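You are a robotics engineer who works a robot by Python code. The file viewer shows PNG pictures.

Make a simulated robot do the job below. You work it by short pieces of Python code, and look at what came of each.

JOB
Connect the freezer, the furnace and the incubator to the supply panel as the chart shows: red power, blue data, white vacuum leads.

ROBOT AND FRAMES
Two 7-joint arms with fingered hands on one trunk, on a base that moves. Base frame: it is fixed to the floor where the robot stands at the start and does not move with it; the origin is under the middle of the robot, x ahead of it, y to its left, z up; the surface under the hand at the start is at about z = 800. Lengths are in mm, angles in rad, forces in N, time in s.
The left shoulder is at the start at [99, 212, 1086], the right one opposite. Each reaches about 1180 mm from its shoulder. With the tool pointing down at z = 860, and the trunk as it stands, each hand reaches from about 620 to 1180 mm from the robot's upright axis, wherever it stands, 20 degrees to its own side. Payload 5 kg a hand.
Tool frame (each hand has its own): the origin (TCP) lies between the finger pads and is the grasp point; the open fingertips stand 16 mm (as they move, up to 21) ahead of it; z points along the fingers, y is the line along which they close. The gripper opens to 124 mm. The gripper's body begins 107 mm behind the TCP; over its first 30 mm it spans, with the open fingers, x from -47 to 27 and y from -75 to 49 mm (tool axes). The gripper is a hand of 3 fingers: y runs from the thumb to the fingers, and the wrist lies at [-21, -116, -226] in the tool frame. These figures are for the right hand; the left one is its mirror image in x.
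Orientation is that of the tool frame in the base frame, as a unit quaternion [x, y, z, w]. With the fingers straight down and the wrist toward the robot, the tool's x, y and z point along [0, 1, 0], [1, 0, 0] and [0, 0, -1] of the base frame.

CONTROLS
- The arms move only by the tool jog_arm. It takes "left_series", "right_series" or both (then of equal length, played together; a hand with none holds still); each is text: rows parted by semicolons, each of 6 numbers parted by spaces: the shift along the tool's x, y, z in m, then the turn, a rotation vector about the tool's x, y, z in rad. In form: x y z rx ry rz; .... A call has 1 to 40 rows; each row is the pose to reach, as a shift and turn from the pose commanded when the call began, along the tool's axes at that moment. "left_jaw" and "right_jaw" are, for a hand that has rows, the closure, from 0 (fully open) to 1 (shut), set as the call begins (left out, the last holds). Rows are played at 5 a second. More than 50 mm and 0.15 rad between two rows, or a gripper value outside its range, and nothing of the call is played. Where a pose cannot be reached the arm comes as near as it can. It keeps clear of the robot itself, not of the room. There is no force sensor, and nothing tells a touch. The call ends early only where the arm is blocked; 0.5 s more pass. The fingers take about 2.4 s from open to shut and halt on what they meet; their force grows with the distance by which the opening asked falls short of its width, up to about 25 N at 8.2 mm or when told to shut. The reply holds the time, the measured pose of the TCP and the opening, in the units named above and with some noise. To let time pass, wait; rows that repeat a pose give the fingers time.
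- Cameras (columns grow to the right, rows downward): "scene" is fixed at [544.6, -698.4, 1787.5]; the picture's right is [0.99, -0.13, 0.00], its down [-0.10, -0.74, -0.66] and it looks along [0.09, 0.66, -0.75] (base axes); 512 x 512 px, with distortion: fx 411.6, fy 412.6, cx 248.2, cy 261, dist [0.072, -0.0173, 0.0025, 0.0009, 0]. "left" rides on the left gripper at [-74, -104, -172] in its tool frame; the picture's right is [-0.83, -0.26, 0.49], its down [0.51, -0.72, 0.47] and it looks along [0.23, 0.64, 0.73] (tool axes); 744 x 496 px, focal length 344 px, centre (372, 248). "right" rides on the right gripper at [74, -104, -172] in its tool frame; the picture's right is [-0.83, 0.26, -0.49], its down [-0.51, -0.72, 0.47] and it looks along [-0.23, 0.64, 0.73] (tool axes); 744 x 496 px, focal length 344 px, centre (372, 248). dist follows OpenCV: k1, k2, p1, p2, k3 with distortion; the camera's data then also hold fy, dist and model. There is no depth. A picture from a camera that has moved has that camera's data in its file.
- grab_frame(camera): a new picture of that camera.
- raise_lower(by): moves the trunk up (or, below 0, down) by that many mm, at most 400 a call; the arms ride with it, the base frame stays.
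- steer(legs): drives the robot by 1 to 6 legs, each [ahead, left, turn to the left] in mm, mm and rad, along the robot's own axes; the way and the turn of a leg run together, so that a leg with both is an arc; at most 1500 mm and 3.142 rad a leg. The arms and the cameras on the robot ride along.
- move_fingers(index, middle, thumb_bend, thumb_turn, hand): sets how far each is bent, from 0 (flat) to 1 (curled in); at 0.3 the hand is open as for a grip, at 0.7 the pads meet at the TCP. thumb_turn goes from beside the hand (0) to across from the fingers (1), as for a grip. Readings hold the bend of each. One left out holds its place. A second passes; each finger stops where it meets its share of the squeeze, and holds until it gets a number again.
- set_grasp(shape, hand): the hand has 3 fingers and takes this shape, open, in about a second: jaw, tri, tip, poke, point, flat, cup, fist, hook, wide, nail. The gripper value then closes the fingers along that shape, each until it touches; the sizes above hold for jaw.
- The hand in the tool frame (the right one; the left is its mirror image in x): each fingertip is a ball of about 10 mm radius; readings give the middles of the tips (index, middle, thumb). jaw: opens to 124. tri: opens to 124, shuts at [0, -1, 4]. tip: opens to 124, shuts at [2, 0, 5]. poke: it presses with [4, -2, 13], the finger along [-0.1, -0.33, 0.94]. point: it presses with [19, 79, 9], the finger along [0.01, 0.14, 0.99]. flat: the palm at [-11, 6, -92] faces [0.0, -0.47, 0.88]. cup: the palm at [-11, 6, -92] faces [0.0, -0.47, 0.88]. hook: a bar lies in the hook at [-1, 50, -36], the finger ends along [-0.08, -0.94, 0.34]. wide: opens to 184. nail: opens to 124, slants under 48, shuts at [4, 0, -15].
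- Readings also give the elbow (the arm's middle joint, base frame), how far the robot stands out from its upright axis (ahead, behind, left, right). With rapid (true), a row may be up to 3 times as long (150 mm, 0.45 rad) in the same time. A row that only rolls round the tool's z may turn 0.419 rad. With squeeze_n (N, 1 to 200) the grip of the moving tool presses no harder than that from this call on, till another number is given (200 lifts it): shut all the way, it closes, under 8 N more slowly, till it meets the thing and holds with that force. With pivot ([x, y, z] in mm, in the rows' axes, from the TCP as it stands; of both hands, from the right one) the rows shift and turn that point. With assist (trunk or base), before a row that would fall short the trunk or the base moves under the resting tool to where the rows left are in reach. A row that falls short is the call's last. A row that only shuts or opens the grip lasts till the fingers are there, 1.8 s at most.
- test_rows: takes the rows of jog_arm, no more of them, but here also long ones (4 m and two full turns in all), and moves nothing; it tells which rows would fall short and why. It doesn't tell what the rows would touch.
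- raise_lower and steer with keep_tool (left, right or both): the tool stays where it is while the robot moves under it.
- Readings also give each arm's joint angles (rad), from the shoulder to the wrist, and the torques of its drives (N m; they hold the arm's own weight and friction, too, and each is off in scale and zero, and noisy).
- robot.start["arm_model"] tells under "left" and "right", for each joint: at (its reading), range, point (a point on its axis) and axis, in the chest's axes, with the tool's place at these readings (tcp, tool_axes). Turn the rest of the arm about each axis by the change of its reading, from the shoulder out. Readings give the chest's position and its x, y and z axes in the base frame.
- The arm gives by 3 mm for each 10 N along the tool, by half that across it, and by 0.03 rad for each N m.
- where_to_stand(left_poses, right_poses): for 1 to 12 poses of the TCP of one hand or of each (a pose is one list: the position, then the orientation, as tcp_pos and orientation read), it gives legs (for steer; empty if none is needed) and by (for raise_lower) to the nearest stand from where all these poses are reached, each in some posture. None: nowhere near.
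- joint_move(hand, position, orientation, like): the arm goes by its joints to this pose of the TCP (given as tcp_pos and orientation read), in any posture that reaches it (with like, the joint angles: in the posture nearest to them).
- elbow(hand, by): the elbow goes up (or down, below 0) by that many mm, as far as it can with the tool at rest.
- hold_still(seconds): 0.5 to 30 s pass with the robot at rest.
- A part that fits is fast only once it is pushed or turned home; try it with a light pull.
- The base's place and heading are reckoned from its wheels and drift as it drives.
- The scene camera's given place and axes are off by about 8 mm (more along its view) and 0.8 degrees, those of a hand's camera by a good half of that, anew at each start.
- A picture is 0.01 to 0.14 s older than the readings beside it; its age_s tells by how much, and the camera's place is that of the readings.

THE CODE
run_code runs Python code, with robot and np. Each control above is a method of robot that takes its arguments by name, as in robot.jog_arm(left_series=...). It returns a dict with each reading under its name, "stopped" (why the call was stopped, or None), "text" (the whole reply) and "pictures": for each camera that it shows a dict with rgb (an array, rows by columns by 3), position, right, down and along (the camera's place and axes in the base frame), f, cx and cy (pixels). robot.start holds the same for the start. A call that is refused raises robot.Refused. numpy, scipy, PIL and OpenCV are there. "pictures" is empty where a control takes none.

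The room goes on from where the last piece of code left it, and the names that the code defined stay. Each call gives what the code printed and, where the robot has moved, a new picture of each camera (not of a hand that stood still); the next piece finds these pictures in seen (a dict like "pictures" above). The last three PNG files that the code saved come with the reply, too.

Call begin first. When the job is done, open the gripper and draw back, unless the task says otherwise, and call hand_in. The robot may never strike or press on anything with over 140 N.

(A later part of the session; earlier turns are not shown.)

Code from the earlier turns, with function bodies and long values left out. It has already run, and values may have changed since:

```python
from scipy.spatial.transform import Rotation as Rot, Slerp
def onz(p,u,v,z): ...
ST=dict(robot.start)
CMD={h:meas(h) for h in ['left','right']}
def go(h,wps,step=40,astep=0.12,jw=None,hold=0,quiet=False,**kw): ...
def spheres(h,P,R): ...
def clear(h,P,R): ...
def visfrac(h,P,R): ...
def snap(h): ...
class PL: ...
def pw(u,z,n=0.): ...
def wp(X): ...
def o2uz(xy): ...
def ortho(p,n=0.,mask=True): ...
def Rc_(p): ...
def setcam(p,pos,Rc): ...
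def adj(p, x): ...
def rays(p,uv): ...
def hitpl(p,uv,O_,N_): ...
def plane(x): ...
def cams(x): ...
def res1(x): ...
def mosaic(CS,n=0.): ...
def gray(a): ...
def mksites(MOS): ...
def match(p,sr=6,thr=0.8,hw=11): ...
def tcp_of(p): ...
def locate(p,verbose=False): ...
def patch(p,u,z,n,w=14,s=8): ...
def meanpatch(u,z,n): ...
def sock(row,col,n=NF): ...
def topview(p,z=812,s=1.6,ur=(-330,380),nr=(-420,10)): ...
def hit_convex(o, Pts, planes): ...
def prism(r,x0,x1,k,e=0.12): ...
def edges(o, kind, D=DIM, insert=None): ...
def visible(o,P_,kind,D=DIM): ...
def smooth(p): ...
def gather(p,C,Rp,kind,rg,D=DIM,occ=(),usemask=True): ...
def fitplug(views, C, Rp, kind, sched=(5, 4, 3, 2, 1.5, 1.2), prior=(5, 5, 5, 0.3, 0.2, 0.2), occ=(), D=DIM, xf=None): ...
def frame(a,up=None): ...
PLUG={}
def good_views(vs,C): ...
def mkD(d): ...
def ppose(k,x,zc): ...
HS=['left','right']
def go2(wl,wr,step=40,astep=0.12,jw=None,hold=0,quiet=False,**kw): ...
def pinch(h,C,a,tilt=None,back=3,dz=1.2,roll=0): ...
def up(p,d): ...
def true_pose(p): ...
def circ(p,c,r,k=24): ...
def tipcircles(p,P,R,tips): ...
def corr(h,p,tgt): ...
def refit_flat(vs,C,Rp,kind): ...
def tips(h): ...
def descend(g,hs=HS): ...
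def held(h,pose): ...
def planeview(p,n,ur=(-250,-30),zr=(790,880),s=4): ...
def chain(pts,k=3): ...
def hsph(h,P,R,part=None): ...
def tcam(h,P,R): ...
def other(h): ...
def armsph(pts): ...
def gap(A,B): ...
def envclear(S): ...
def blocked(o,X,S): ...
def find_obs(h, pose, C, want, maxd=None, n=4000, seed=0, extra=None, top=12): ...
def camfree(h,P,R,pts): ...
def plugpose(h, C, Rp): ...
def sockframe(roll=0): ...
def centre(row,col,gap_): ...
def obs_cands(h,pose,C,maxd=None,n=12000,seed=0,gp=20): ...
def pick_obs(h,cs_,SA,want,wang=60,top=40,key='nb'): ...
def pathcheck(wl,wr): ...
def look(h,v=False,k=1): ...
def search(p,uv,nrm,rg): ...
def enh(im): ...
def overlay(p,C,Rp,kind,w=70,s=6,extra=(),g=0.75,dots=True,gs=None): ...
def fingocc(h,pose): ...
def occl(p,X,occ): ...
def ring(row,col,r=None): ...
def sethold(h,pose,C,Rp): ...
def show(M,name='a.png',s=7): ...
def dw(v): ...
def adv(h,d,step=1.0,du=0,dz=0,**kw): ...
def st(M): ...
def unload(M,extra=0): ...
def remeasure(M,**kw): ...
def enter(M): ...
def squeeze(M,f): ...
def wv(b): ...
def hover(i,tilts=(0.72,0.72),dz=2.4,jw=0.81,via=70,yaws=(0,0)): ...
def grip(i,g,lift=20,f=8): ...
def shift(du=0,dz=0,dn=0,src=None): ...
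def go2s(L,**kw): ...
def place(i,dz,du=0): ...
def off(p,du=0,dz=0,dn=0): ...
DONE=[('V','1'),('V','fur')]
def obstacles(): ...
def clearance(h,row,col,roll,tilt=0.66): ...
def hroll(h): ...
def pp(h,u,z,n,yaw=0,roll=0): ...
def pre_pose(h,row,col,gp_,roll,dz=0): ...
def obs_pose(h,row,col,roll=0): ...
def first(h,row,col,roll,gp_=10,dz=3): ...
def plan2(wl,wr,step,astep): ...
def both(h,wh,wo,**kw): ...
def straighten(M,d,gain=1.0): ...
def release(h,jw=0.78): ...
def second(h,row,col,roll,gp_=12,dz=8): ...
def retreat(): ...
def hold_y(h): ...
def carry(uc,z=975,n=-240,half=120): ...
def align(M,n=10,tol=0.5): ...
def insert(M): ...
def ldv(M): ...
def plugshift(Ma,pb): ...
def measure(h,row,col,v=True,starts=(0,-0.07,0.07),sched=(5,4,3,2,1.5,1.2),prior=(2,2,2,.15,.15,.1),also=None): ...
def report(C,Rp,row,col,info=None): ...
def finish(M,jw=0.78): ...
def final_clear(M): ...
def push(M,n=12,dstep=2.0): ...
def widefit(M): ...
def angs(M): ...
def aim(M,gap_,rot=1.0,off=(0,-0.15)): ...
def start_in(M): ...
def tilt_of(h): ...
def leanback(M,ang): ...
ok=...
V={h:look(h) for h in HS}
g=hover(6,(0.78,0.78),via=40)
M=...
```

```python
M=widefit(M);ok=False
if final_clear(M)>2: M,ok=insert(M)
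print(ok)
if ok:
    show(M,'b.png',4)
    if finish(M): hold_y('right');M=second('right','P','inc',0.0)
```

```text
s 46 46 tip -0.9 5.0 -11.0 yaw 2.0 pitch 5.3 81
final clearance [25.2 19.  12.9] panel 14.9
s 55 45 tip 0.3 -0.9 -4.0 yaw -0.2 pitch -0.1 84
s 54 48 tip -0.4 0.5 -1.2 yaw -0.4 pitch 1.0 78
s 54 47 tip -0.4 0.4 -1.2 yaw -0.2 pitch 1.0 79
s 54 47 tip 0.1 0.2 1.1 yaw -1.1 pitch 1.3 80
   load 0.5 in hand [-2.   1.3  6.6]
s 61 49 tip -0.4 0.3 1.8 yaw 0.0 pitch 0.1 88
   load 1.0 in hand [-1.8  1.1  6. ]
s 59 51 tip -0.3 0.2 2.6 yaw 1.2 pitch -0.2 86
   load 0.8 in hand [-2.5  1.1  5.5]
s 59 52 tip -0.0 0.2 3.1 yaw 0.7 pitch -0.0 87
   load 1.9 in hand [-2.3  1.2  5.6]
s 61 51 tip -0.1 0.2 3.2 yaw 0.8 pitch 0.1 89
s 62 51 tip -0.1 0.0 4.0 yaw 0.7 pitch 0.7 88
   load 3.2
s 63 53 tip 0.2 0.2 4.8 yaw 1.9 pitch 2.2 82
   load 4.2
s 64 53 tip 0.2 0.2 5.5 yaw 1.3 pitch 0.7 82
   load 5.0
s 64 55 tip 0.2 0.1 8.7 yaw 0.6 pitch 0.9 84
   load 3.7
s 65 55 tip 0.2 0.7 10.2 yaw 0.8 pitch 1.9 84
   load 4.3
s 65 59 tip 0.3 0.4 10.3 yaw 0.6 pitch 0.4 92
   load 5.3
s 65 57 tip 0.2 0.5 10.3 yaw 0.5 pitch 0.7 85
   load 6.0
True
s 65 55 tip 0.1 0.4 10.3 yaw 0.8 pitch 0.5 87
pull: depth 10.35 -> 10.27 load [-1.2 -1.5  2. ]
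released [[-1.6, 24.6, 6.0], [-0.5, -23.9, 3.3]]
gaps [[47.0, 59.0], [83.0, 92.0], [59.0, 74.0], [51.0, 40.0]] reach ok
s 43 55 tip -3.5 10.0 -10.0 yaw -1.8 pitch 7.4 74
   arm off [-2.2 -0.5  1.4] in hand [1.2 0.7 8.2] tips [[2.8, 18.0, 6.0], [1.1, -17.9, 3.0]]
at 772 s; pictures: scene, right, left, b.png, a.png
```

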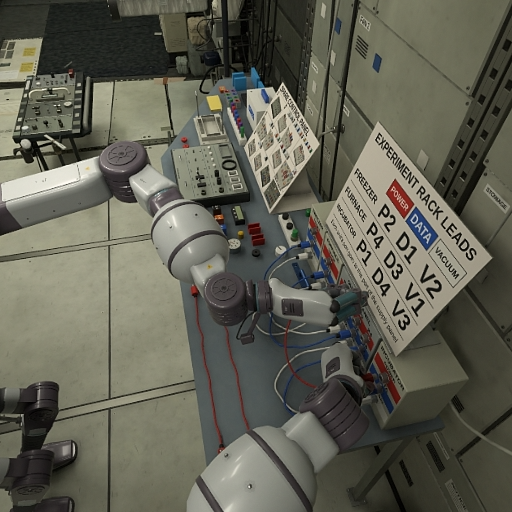

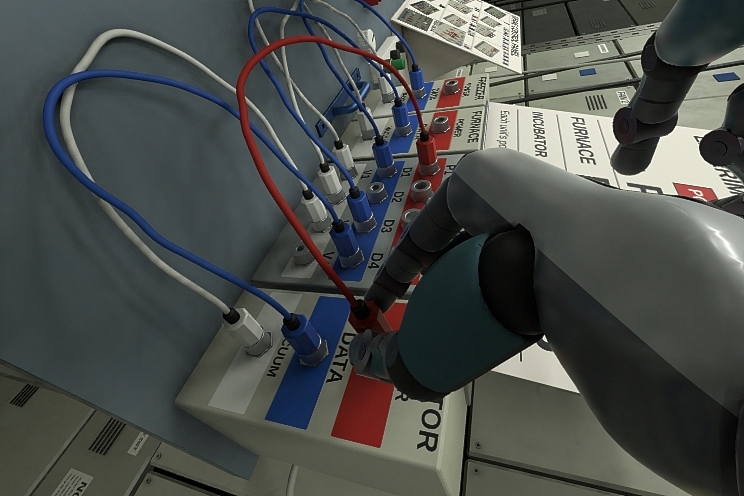

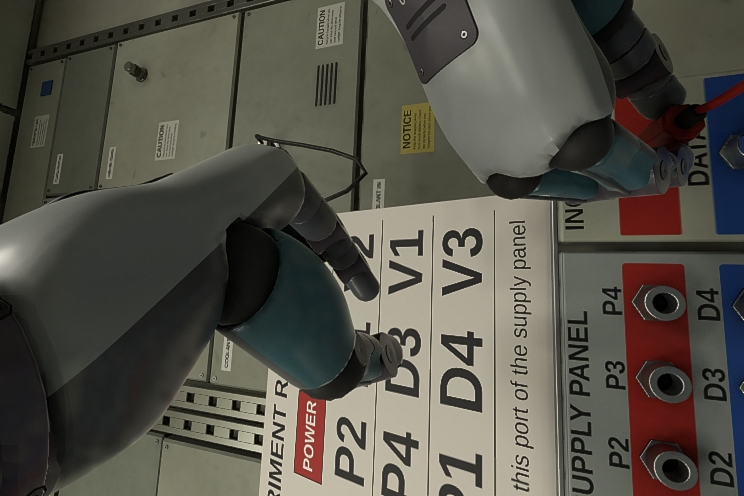

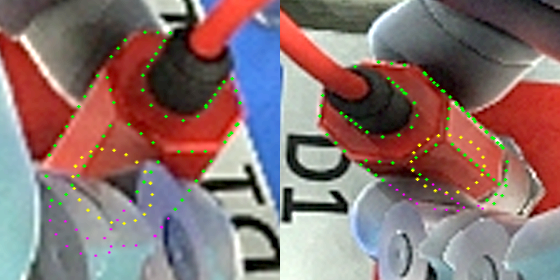

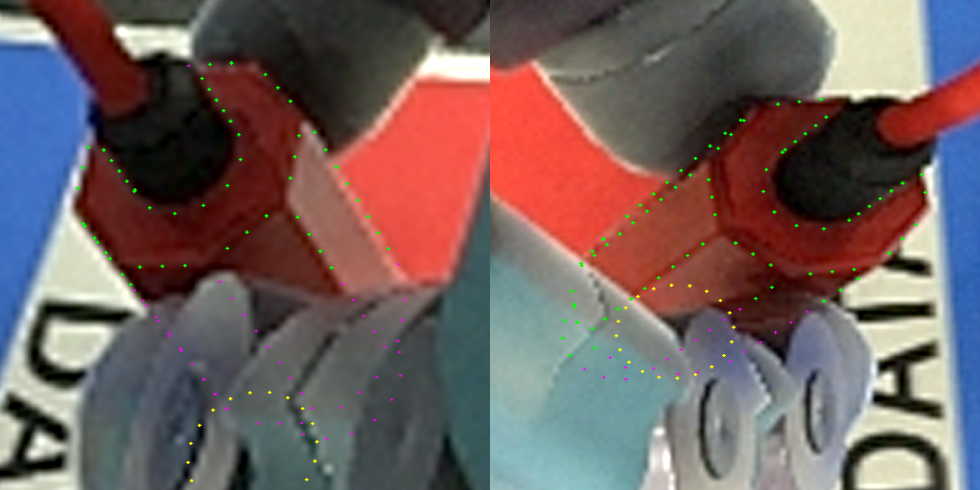

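```python
M=widefit(M);ok=False
if final_clear(M)>2: M,ok=insert(M)
print(ok)
g=None
if ok and finish(M) and retreat(): g=hover(3,(0.76,0.76),via=100)
```

```text
s 42 55 tip -3.3 10.1 -11.3 yaw -1.3 pitch 8.3 73
final clearance [36.6 36.2 36.2] panel 15.5
s 38 52 tip 0.3 1.0 -2.6 yaw 0.2 pitch 1.1 80
s 37 51 tip 0.2 -1.0 -0.8 yaw 0.3 pitch 0.4 84
s 38 52 tip 0.3 -0.9 -0.9 yaw -0.1 pitch 0.7 82
s 39 51 tip 0.4 0.2 -2.0 yaw 0.4 pitch 0.8 76
s 39 54 tip -0.2 0.5 1.2 yaw 0.2 pitch 1.6 78
   load 0.7 in hand [1.  0.6 7.9]
s 41 55 tip 0.0 0.5 2.3 yaw 1.4 pitch -0.2 79
   load 0.4 in hand [1.3 0.8 7.3]
s 39 55 tip 0.1 0.4 2.6 yaw -0.0 pitch 0.0 78
   load 1.4 in hand [1.3 0.9 7.1]
s 39 55 tip 0.1 0.5 3.8 yaw -1.1 pitch 0.8 80
   load 1.3 in hand [1.5 1.  6.9]
s 39 54 tip 0.0 0.4 4.2 yaw -0.9 pitch 0.8 82
s 38 54 tip -0.1 0.5 4.6 yaw -1.3 pitch 0.8 79
   load 2.2
s 38 54 tip -0.1 0.6 5.6 yaw -1.3 pitch 2.2 76
   load 3.1
s 39 54 tip -0.3 0.8 6.2 yaw -1.5 pitch 2.4 76
   load 4.2
s 39 55 tip -0.1 0.8 6.5 yaw -0.5 pitch 1.6 83
   load 5.7
s 37 57 tip -0.3 0.7 9.6 yaw -1.2 pitch 1.3 86
   load 4.5
s 41 57 tip 0.2 0.6 10.4 yaw -0.0 pitch 0.9 79
   load 5.0
s 41 59 tip -0.1 0.4 10.5 yaw -0.2 pitch 0.4 84
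   load 6.1
True
s 39 60 tip -0.2 0.4 10.5 yaw -0.3 pitch 0.4 78
pull: depth 10.50 -> 10.49 load [ 0.7 -1.8  1.5]
released [[1.8, 23.4, 5.7], [-0.3, -23.9, 2.8]]
gaps [[46.0, 59.0], [97.0, 109.0]] reach ok
gaps [[55.0, 182.0], [55.0, 232.0]] reach ok
left sites 65 plug [-190.6  809.5 -302.3] shift [-1.1 -0.   0.3] yaw -1.4 59 95 0.19 [[-1.9, 22.8, 4.9], [0.1, -22.0, 2.0]]
right sites 55 plug [ 275.7  809.5 -301.6] shift [ 0.1 -0.   0.1] yaw -0.1 40 74 0.17 [[1.6, 21.2, 5.7], [-0.2, -22.1, 3.2]]
at 802 s; pictures: scene, right, left, a.png, h.png
```

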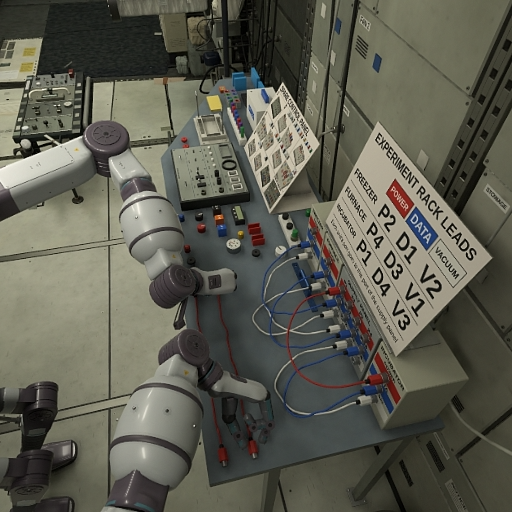

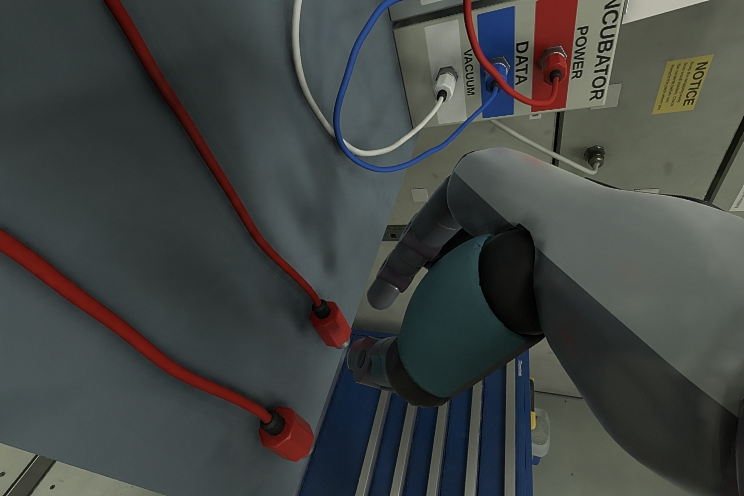

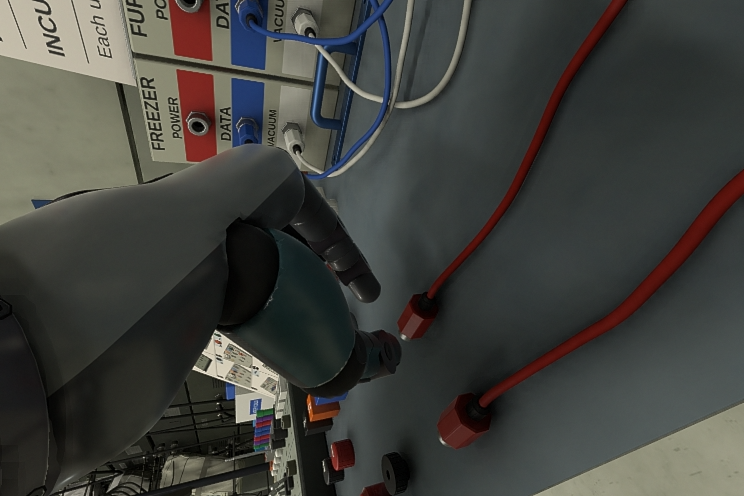

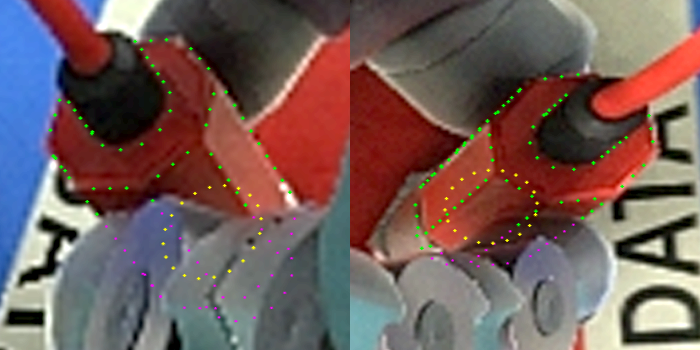

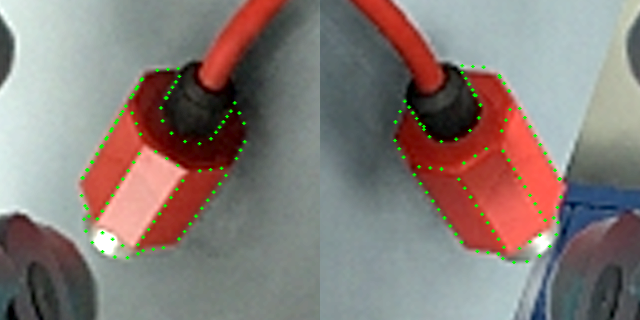

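```python
print([float(clearance('right','P','2',x)) for x in (0,0.15,0.3,0.45)])
grip(3,g,lift=25,f=9.5)
go2s([shift(3,45,0)],step=12,hold=1)
M=None
if carry(-40,z=1020): M=first('right','P','2',0.3)
```

```text
[-0.6, 4.2, 8.4, 10.1]
left n 66 off [-0.3  0.4 -0.2] [[-2.4, 21.4, 4.9], [0.1, -22.0, 2.0]]
right n 47 off [0.5 0.2 0.4] [[1.6, 21.2, 5.7], [-0.2, -22.1, 3.2]]
left [[-2.7, 15.5, 5.3], [-0.2, -20.3, 4.4]] 12.2
right [[1.8, 19.5, 4.6], [0.0, -16.4, 3.2]] 16.7
gaps [[32.0, 232.0], [32.0, 240.0], [97.0, 231.0]] reach ok
gaps [[91.0, 131.0], [41.0, 71.0], [47.0, 38.0]] reach ok
s 71 37 tip 1.0 4.3 -7.5 yaw 2.2 pitch 5.0 72
   arm off [-0.9 -1.   1.8] in hand [0.2 1.3 7.4] tips [[2.1, 17.7, 6.5], [0.8, -17.1, 3.3]]
at 819 s; pictures: scene, right, left, g.png, a.png
```

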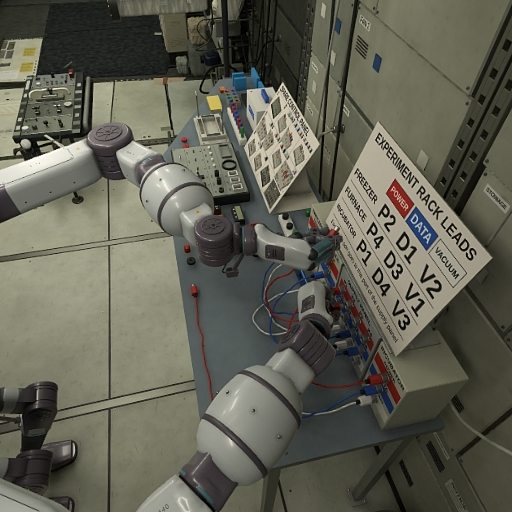

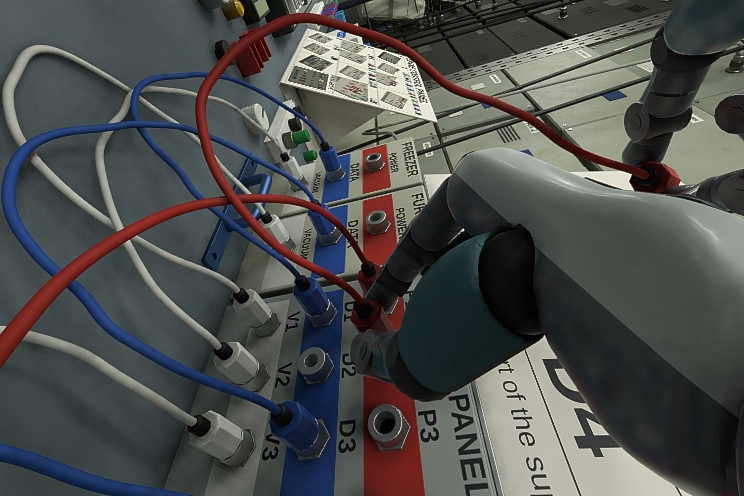

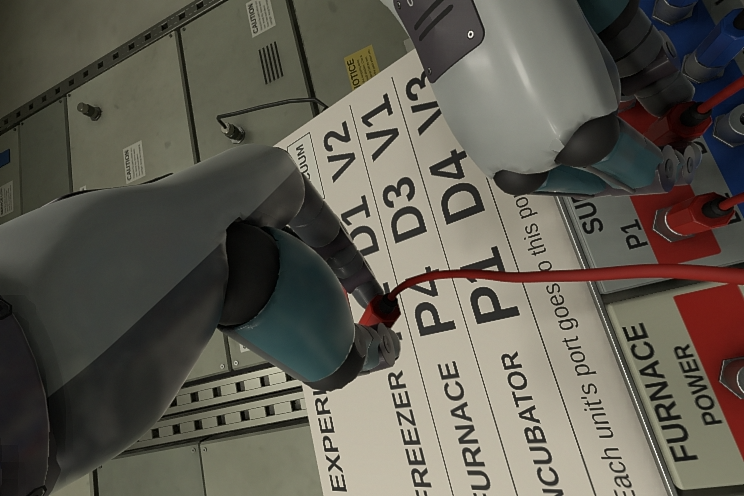

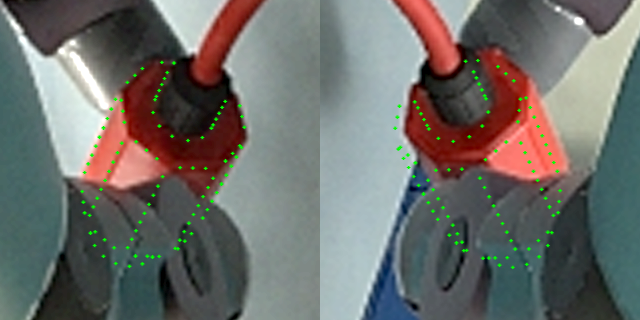

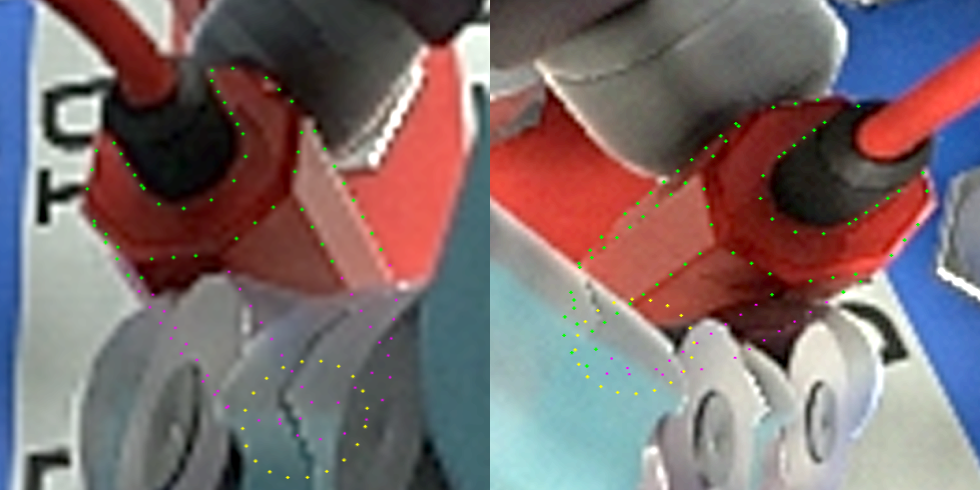

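```python
M=widefit(M);ok=False
if final_clear(M)>2: M,ok=insert(M)
print(ok)
if ok:
    show(M,'b.png',4)
    if finish(M,0.79): hold_y('left');M=second('left','P','fre',0.0)
```

```text
s 71 37 tip 1.0 4.3 -7.5 yaw 2.3 pitch 4.9 73
final clearance [14.4 12.1  9.6] panel 16.7
s 68 36 tip 1.1 0.2 -3.3 yaw 0.1 pitch 0.3 74
s 71 37 tip -1.1 0.4 -2.3 yaw -0.3 pitch 0.1 73
s 67 39 tip -0.0 0.8 -1.9 yaw -0.1 pitch 0.5 79
s 70 37 tip 0.1 -0.7 -1.1 yaw 0.3 pitch 0.3 76
s 71 40 tip -0.2 0.4 1.2 yaw -1.0 pitch 1.8 75
   load 0.7 in hand [0.2 1.4 7.4]
s 72 41 tip -0.1 0.7 2.1 yaw -2.2 pitch 1.3 80
   load 0.8 in hand [0.5 1.  7. ]
s 72 41 tip -0.4 0.7 2.6 yaw -1.6 pitch 3.1 78
   load 1.3 in hand [0.7 1.1 6.7]
s 72 41 tip -0.1 0.6 2.7 yaw -1.4 pitch 1.1 76
   load 2.2 in hand [1.1 0.9 6.5]
s 70 40 tip -0.1 0.5 3.9 yaw 0.2 pitch 2.4 76
   load 2.3 in hand [1.1 0.8 6.5]
s 70 40 tip -0.1 0.6 4.0 yaw 0.0 pitch 1.8 75
s 71 41 tip -0.1 0.5 4.8 yaw -0.3 pitch 0.5 78
   load 3.0
s 71 41 tip -0.1 0.7 5.8 yaw -0.2 pitch 0.9 73
   load 3.9
s 71 40 tip -0.2 0.5 6.3 yaw 0.2 pitch 1.6 80
   load 5.2
s 70 40 tip -0.8 0.4 8.9 yaw -2.0 pitch 2.0 78
   load 4.7
s 72 40 tip 0.1 0.8 10.2 yaw -0.4 pitch 2.1 76
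   load 5.3
s 71 40 tip -0.3 0.4 10.6 yaw -0.7 pitch 0.6 74
   load 6.0
True
s 70 41 tip -0.6 0.3 10.2 yaw -2.0 pitch 0.7 74
pull: depth 10.57 -> 10.25 load [ 1.7 -1.8  1.6]
released [[1.8, 23.2, 5.0], [-0.2, -23.5, 3.9]]
gaps [[39.0, 59.0], [98.0, 93.0], [56.0, 74.0], [50.0, 40.0]] reach ok
s 54 56 tip -1.4 8.8 -12.4 yaw -1.0 pitch 5.8 75
   arm off [-1.6 -1.5 -0.2] in hand [-1.3 -0.8  7.6] tips [[-2.0, 16.2, 5.4], [0.6, -19.8, 3.9]]
at 851 s; pictures: scene, right, left, b.png, a.png
```

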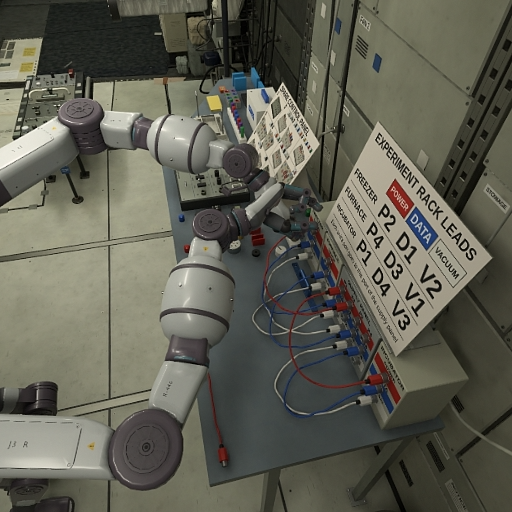

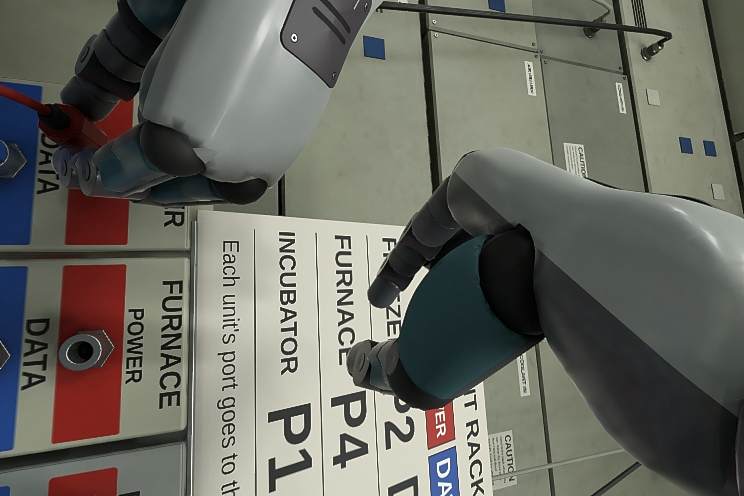

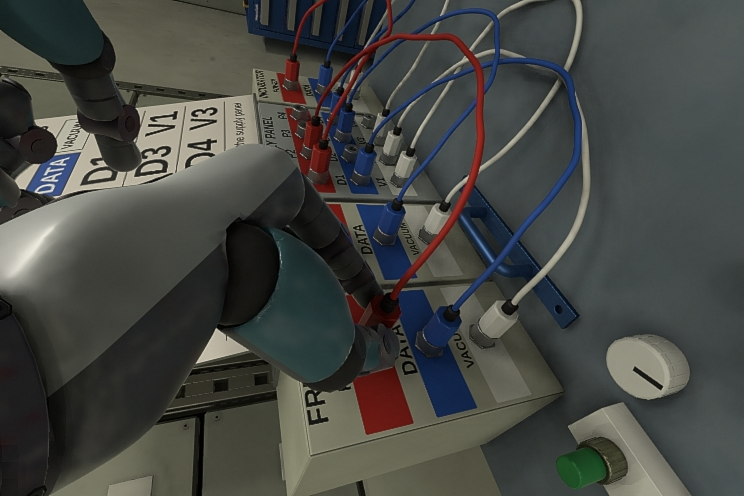

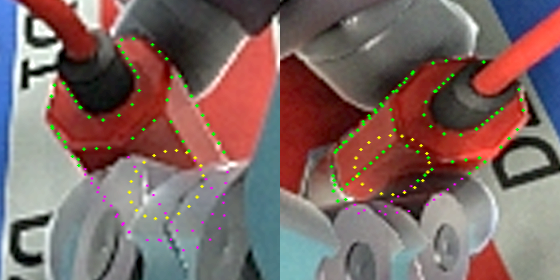

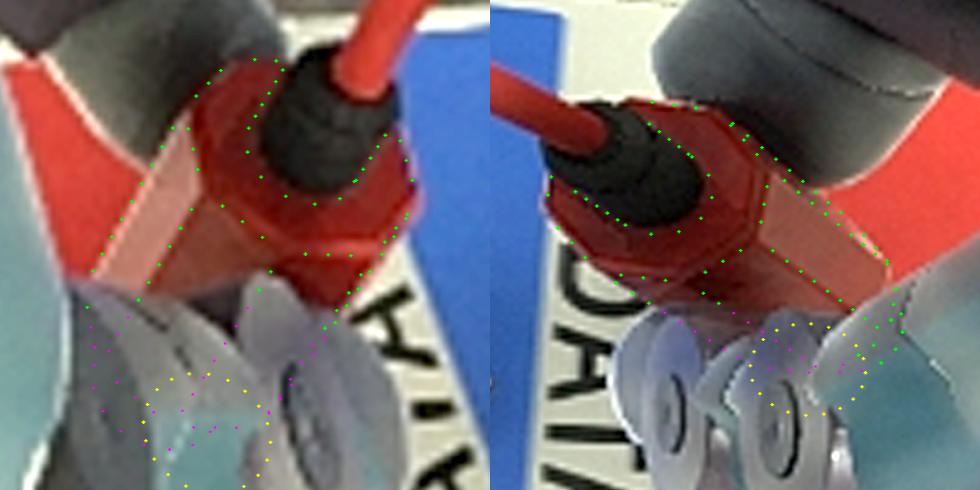

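```python
M=widefit(M);ok=False
if final_clear(M)>2: M,ok=insert(M)
print(ok)
g=None
if ok and finish(M) and retreat(): g=hover(9,(0.72,0.72),via=100)
```

```text
s 54 56 tip -1.3 8.8 -12.4 yaw -0.8 pitch 5.8 76
final clearance [38.5 38.1 38.1] panel 14.0
s 43 54 tip 0.9 -0.3 -3.6 yaw 0.0 pitch 0.1 74
s 43 54 tip -0.0 -0.2 -2.1 yaw 0.5 pitch -0.1 79
s 46 56 tip 0.6 0.2 1.0 yaw 1.0 pitch -1.5 84
   load 0.6 in hand [-1.7 -0.9  7.4]
s 45 56 tip 0.7 0.1 1.7 yaw 2.2 pitch -0.5 79
   load 0.6 in hand [-2.1 -0.7  6.5]
s 44 56 tip 1.4 -0.5 2.8 yaw 1.6 pitch 0.6 78
   load 1.2 in hand [-2.3 -0.3  7.3]
does not enter
False
at 856 s; pictures: scene, left, a.png
```

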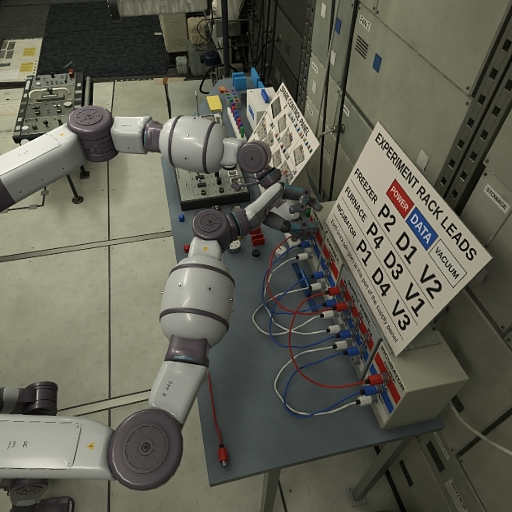

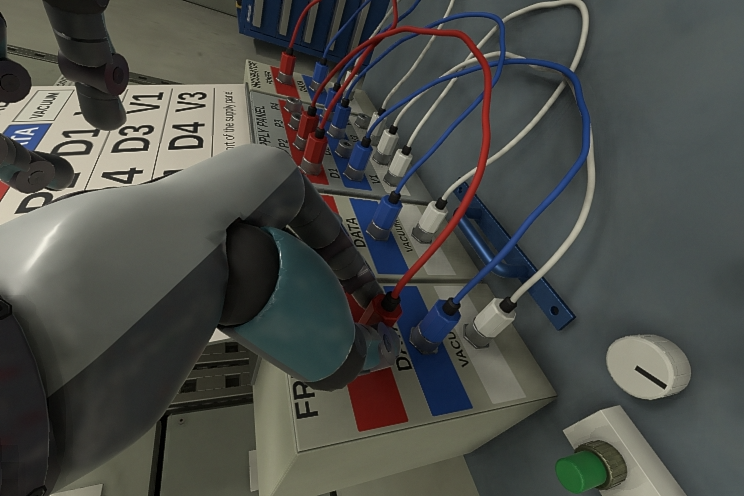

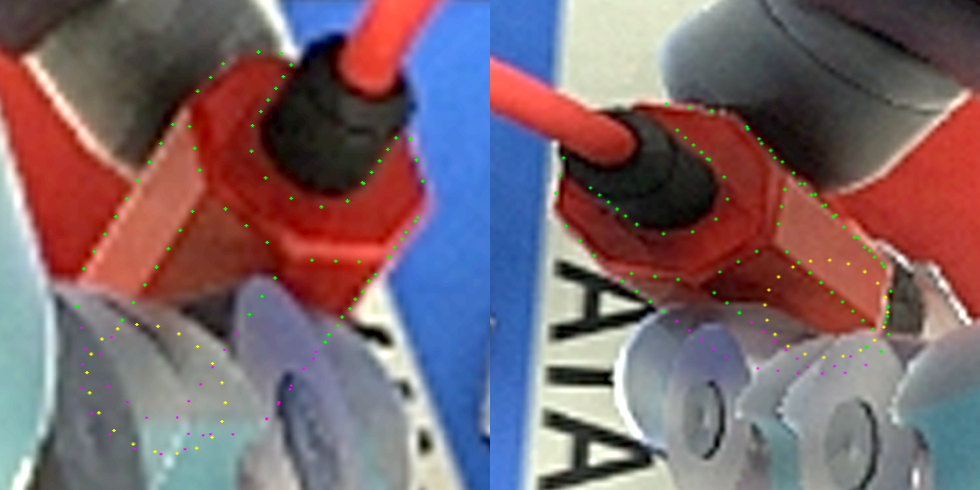

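```python
b=M['base'];M=widefit(M)
straighten(M,1.4,0.7);M=widefit(M);ld=-(dw(M['pose'][0]-CMD['left'][0])-b)[2];print('load',ld)
ok=False
if M['d'][2]>2.9 and ld<3.2:
    M=squeeze(M,13);M['base']=b;M,ok=push(M);show(M,'a.png',5)
print(ok)
g=None
if ok and finish(M) and retreat(): g=hover(9,(0.72,0.72),via=100)
```

```text
s 43 56 tip 1.4 -0.6 2.8 yaw 1.6 pitch 0.6 82
s 47 56 tip 1.3 -0.5 3.6 yaw 1.7 pitch 0.9 79
load 1.324891920087566
s 49 56 tip 1.3 -0.4 3.9 yaw 2.0 pitch 0.9 77
s 49 56 tip 0.5 0.3 4.6 yaw 0.4 pitch 1.6 78
   load 1.9
s 52 56 tip 0.3 0.3 5.6 yaw -0.5 pitch 1.1 79
   load 2.7
s 49 56 tip 0.3 0.2 6.1 yaw -0.2 pitch 1.3 80
   load 4.1
s 55 59 tip 0.5 0.2 8.5 yaw 1.0 pitch 1.1 80
   load 3.1
s 56 59 tip 1.1 -0.4 9.5 yaw 2.4 pitch -0.1 86
   load 3.8
s 57 59 tip 0.7 0.4 10.2 yaw 0.8 pitch 0.5 89
   load 4.9
s 57 59 tip 0.2 0.3 10.7 yaw -0.2 pitch 0.3 88
   load 5.6
s 58 60 tip 0.7 0.2 10.2 yaw 1.2 pitch -0.1 93
   load 6.7
True
s 56 59 tip 0.2 0.5 10.4 yaw 0.3 pitch 0.5 89
pull: depth 10.21 -> 10.39 load [-0.7 -1.8  1.7]
released [[-1.3, 23.8, 4.5], [-0.2, -25.5, 3.8]]
gaps [[46.0, 59.0], [97.0, 109.0]] reach ok
gaps [[62.0, 182.0], [62.0, 301.0]] reach ok
left sites 65 plug [-190.6  809.3 -370.7] shift [-0.7 -0.4  0. ] yaw -0.9 55 99 0.2 [[-1.7, 21.5, 5.9], [0.1, -23.0, 4.0]]
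right sites 45 plug [ 274.7  809.4 -369.7] shift [-0.4 -0.4  0.6] yaw -0.0 43 76 0.18 [[1.7, 22.2, 5.6], [-0.1, -23.4, 3.7]]
at 881 s; pictures: scene, right, left, a.png, h.png
```

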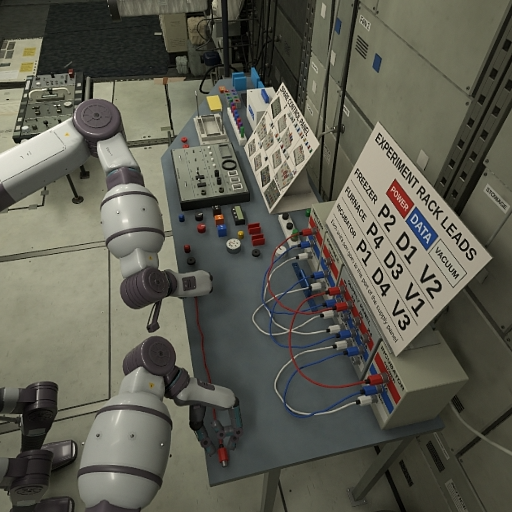

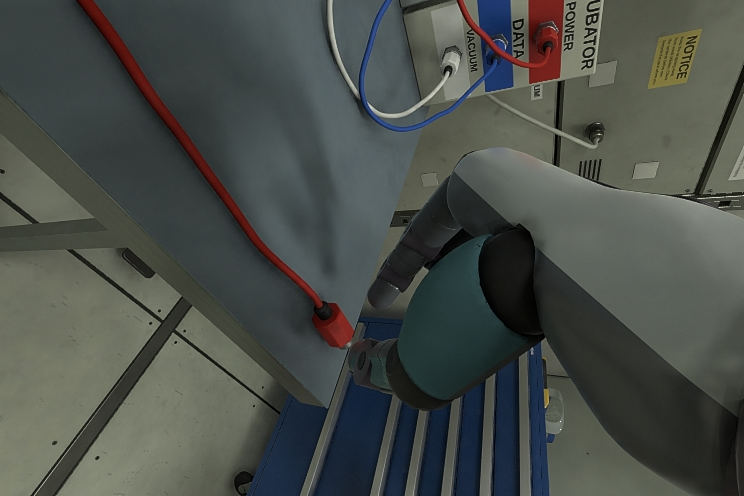

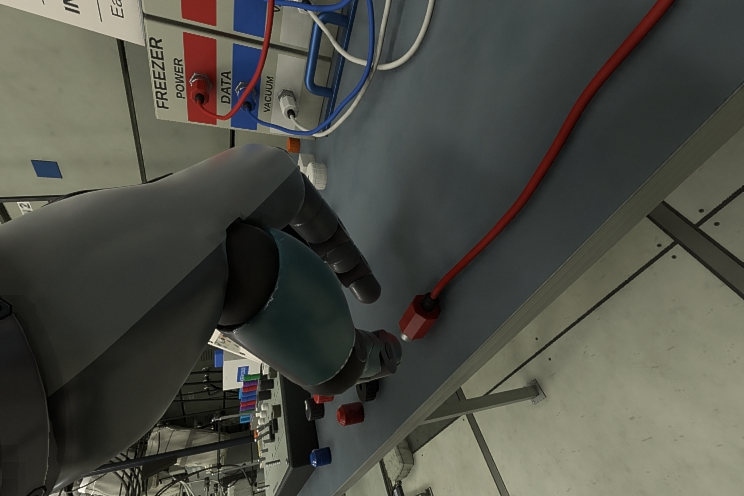

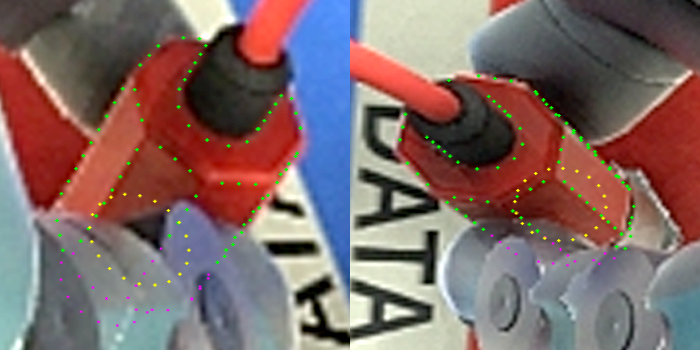

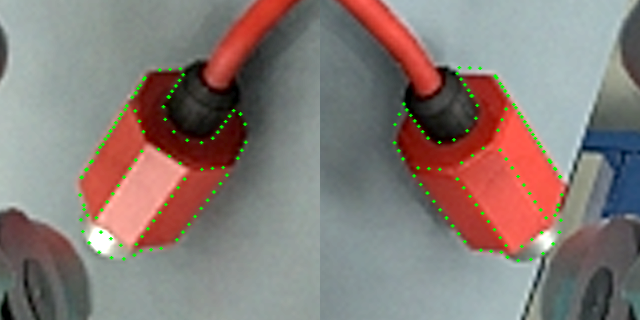

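```python
grip(9,g,lift=25,f=9.5)
go2s([shift(3,45,60)],step=12,hold=1)
M=None
if carry(40,z=1020): M=first('right','P','4',0.0)
```

```text
left n 62 off [-0.5  0.9 -0.5] [[-1.7, 21.5, 5.9], [0.1, -23.0, 4.0]]
right n 39 off [-1.1  0.8  0.3] [[1.7, 22.2, 5.6], [-0.1, -23.4, 3.7]]
left [[-2.2, 16.6, 5.7], [-0.1, -17.4, 3.6]] 14.1
right [[2.4, 16.2, 5.5], [0.0, -19.0, 4.6]] 10.6
gaps [[38.0, 239.0], [38.0, 244.0], [97.0, 231.0]] reach ok
gaps [[66.0, 133.0], [47.0, 73.0], [51.0, 40.0]] reach ok
s 41 46 tip -2.5 3.8 -6.9 yaw -1.0 pitch 3.2 65
   arm off [-1.5 -0.9  1.2] in hand [-1.4 -0.1  9.9] tips [[3.5, 16.2, 5.9], [-0.4, -18.9, 3.8]]
at 900 s; pictures: scene, right, left, g.png, a.png
```

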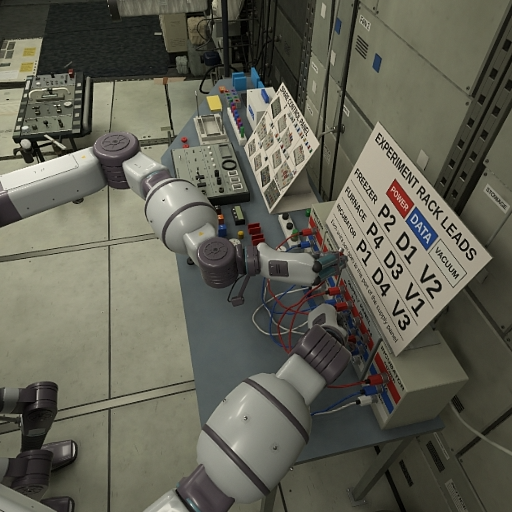

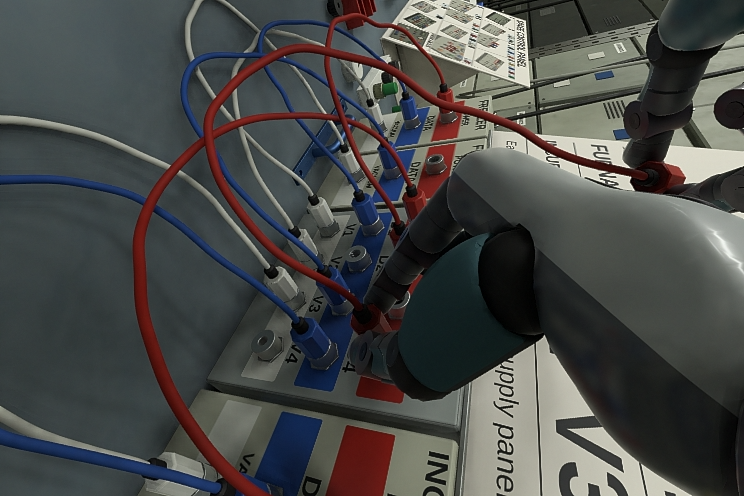

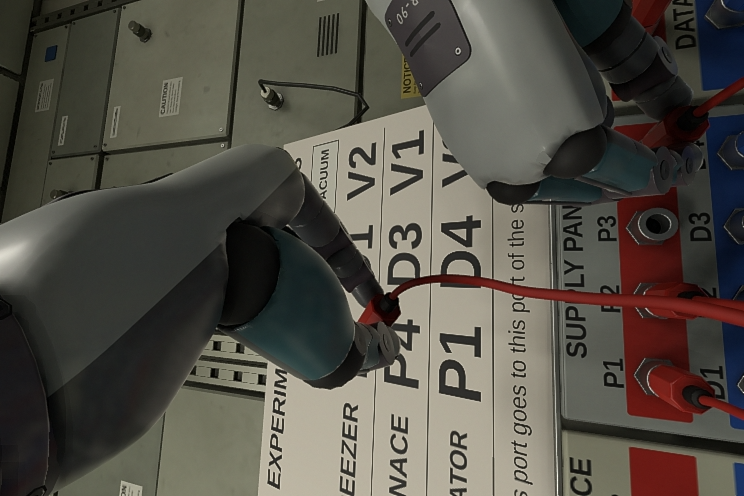

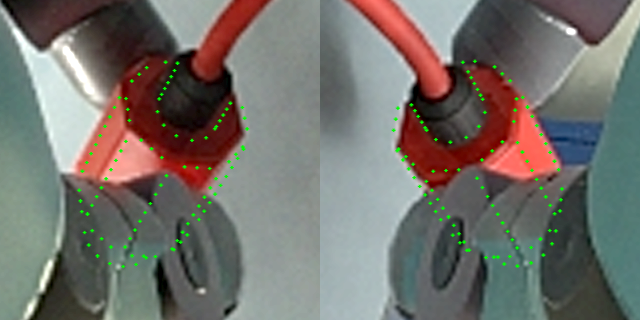

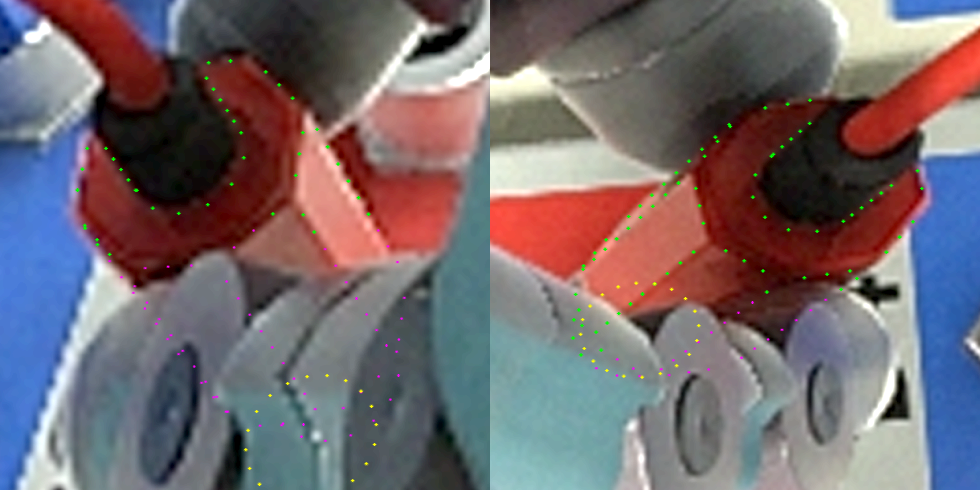

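```python
M=widefit(M);ok=False
if final_clear(M)>2: M,ok=insert(M)
print(ok)
if ok:
    show(M,'b.png',4)
    if finish(M): hold_y('left');M=second('left','P','fur',0.0)
```

```text
s 41 46 tip -2.6 3.9 -6.8 yaw -1.2 pitch 3.3 66
final clearance [30.2 23.9 17.8] panel 19.9
s 46 46 tip 0.4 -0.4 -4.5 yaw 0.4 pitch -0.5 71
s 48 47 tip 0.2 0.2 -1.9 yaw 0.4 pitch -0.3 70
s 47 46 tip 0.1 -0.0 1.0 yaw -0.4 pitch -0.5 70
   load 0.5 in hand [-0.9 -0.3  9.3]
s 47 48 tip -0.0 0.3 2.3 yaw -0.2 pitch 1.5 68
   load 0.7 in hand [-1.1 -0.   9.2]
s 47 46 tip -0.2 0.2 2.5 yaw -0.7 pitch 1.2 66
   load 1.8 in hand [-0.9  0.3  9.4]
s 46 51 tip -0.1 0.4 4.3 yaw -0.9 pitch 1.0 69
   load 1.2 in hand [-0.7  0.3  9.3]
s 46 50 tip -0.0 0.4 4.5 yaw -0.1 pitch 0.7 68
s 48 50 tip -0.2 0.4 4.8 yaw -0.1 pitch 1.0 70
   load 2.3
s 47 52 tip -0.2 0.4 5.6 yaw -0.4 pitch 0.9 72
   load 3.3
s 50 52 tip -0.3 0.5 6.3 yaw -0.6 pitch 1.3 66
   load 4.4
s 46 53 tip -0.4 0.6 10.0 yaw -1.1 pitch 2.2 74
   load 3.1
s 49 53 tip -0.4 0.3 10.5 yaw -1.8 pitch 0.9 74
   load 3.9
s 48 53 tip -0.4 0.3 10.4 yaw -1.6 pitch 0.4 71
   load 5.0
s 49 54 tip -0.3 0.3 10.6 yaw -0.6 pitch 0.4 75
   load 5.9
True
s 50 51 tip -0.3 0.3 10.6 yaw -0.6 pitch 0.5 70
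pull: depth 10.61 -> 10.62 load [ 0.5 -1.6  2.1]
released [[1.1, 23.6, 5.0], [0.0, -24.9, 4.2]]
gaps [[46.0, 59.0], [85.0, 96.0], [54.0, 74.0], [47.0, 40.0]] reach ok
s 40 57 tip -0.5 10.2 -12.6 yaw -1.4 pitch 6.6 80
   arm off [-0.  -0.8  0. ] in hand [-1.7  0.5  7.3] tips [[-3.0, 18.2, 6.1], [-0.8, -17.8, 2.5]]
at 933 s; pictures: scene, right, left, b.png, a.png
```

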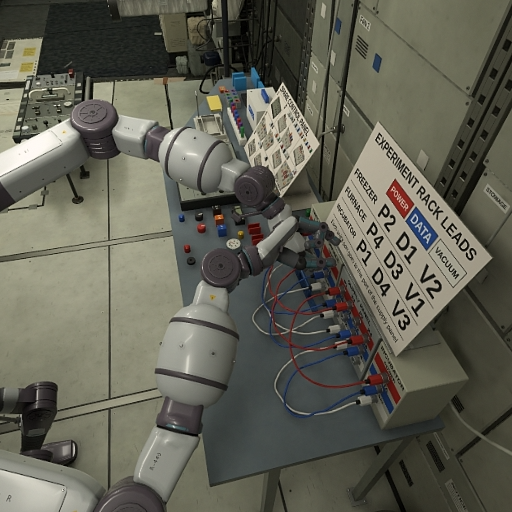

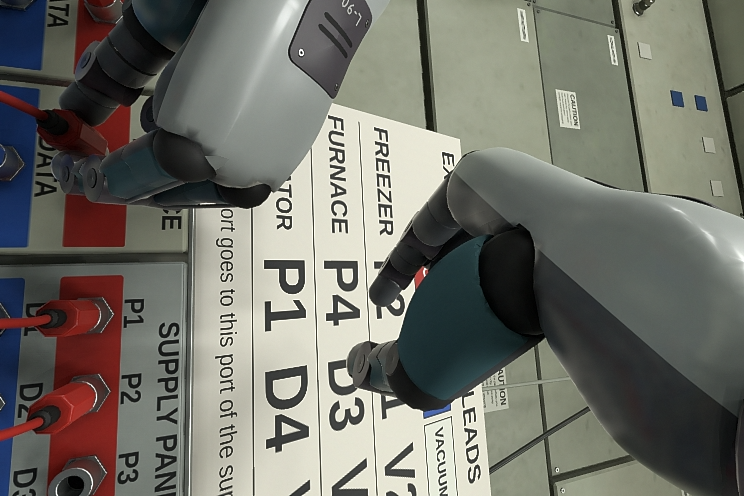

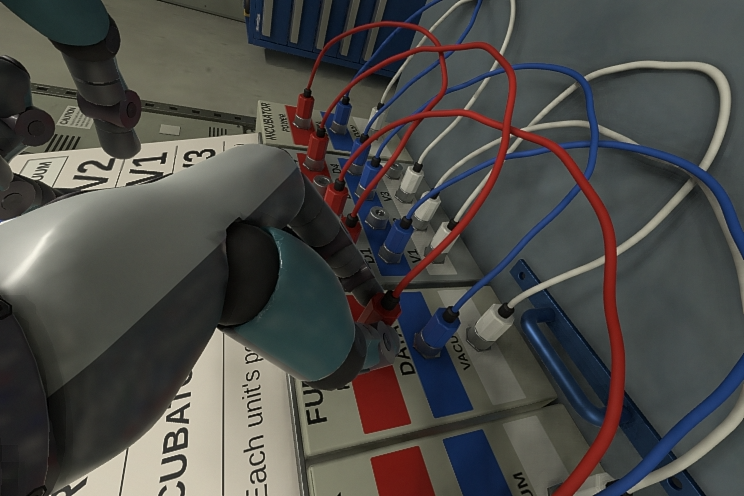

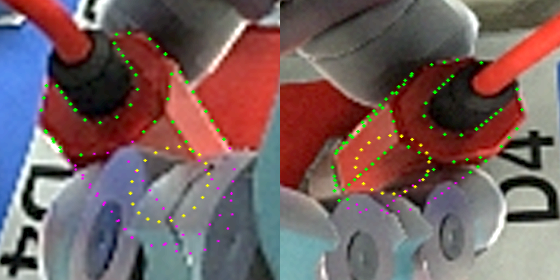

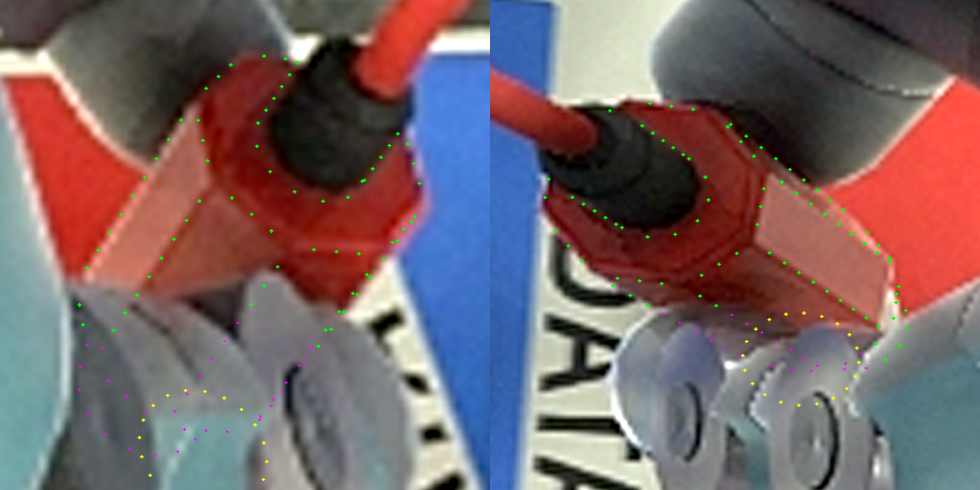

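```python
M=widefit(M);ok=False
if final_clear(M)>2: M,ok=insert(M)
print(ok)
if ok and finish(M): retreat()
print(DONE,len(DONE))
```

```text
s 40 57 tip -0.5 10.2 -12.5 yaw -1.4 pitch 6.6 83
final clearance [37.  36.6 36.6] panel 13.5
s 30 55 tip -0.6 -0.8 -3.5 yaw 0.3 pitch 0.1 77
s 30 55 tip -0.5 0.1 -2.1 yaw 0.4 pitch 0.2 77
s 31 59 tip 0.2 0.2 1.6 yaw -0.3 pitch -0.1 83
   load 0.2 in hand [-2.   0.6  7.1]
s 31 58 tip 0.2 -0.0 1.8 yaw 1.5 pitch 0.1 80
   load 1.2 in hand [-2.1  0.   6.9]
s 30 63 tip 0.2 0.1 2.1 yaw 3.3 pitch -0.3 80
   load 2.0 in hand [-2.3 -0.1  6.6]
s 32 59 tip 0.4 0.2 2.6 yaw 3.0 pitch 1.3 77
   load 2.9 in hand [-2.2 -0.1  6.6]
s 31 60 tip 0.5 0.3 3.8 yaw 2.1 pitch 1.9 76
   load 2.8 in hand [-2.5 -0.3  6.4]
s 31 60 tip 0.1 0.6 4.6 yaw -0.7 pitch 2.5 71
s 32 63 tip 0.4 0.4 5.2 yaw 0.9 pitch 1.1 84
   load 3.2
s 30 63 tip 0.2 0.6 5.6 yaw 0.5 pitch 2.2 84
   load 4.7
s 32 66 tip 0.3 0.6 6.3 yaw -0.1 pitch -0.1 86
   load 5.5
s 33 67 tip 0.2 0.6 10.0 yaw 0.9 pitch 0.8 85
   load 3.8
s 32 67 tip 0.5 0.3 10.1 yaw 0.9 pitch 0.1 85
   load 5.0
s 32 69 tip 0.4 0.4 10.2 yaw 0.5 pitch 0.2 83
   load 6.1
True
s 33 68 tip 0.1 0.6 10.0 yaw 0.0 pitch 0.3 81
pull: depth 10.15 -> 10.02 load [-0.7 -1.4  2.3]
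released [[-1.7, 24.1, 5.0], [0.2, -24.6, 4.3]]
gaps [[43.0, 59.0], [95.0, 109.0]] reach ok
[('V', '1'), ('V', 'fur'), ('V', '2'), ('V', 'fre'), ('D', '1'), ('D', 'fre'), ('V', '3'), ('V', 'inc'), ('D', '4'), ('D', 'inc'), ('D', '3'), ('D', 'fur'), ('P', '1'), ('P', 'inc'), ('P', '2'), ('P', 'fre'), ('P', '4'), ('P', 'fur')] 18
at 957 s; pictures: scene, right, left, a.png
```

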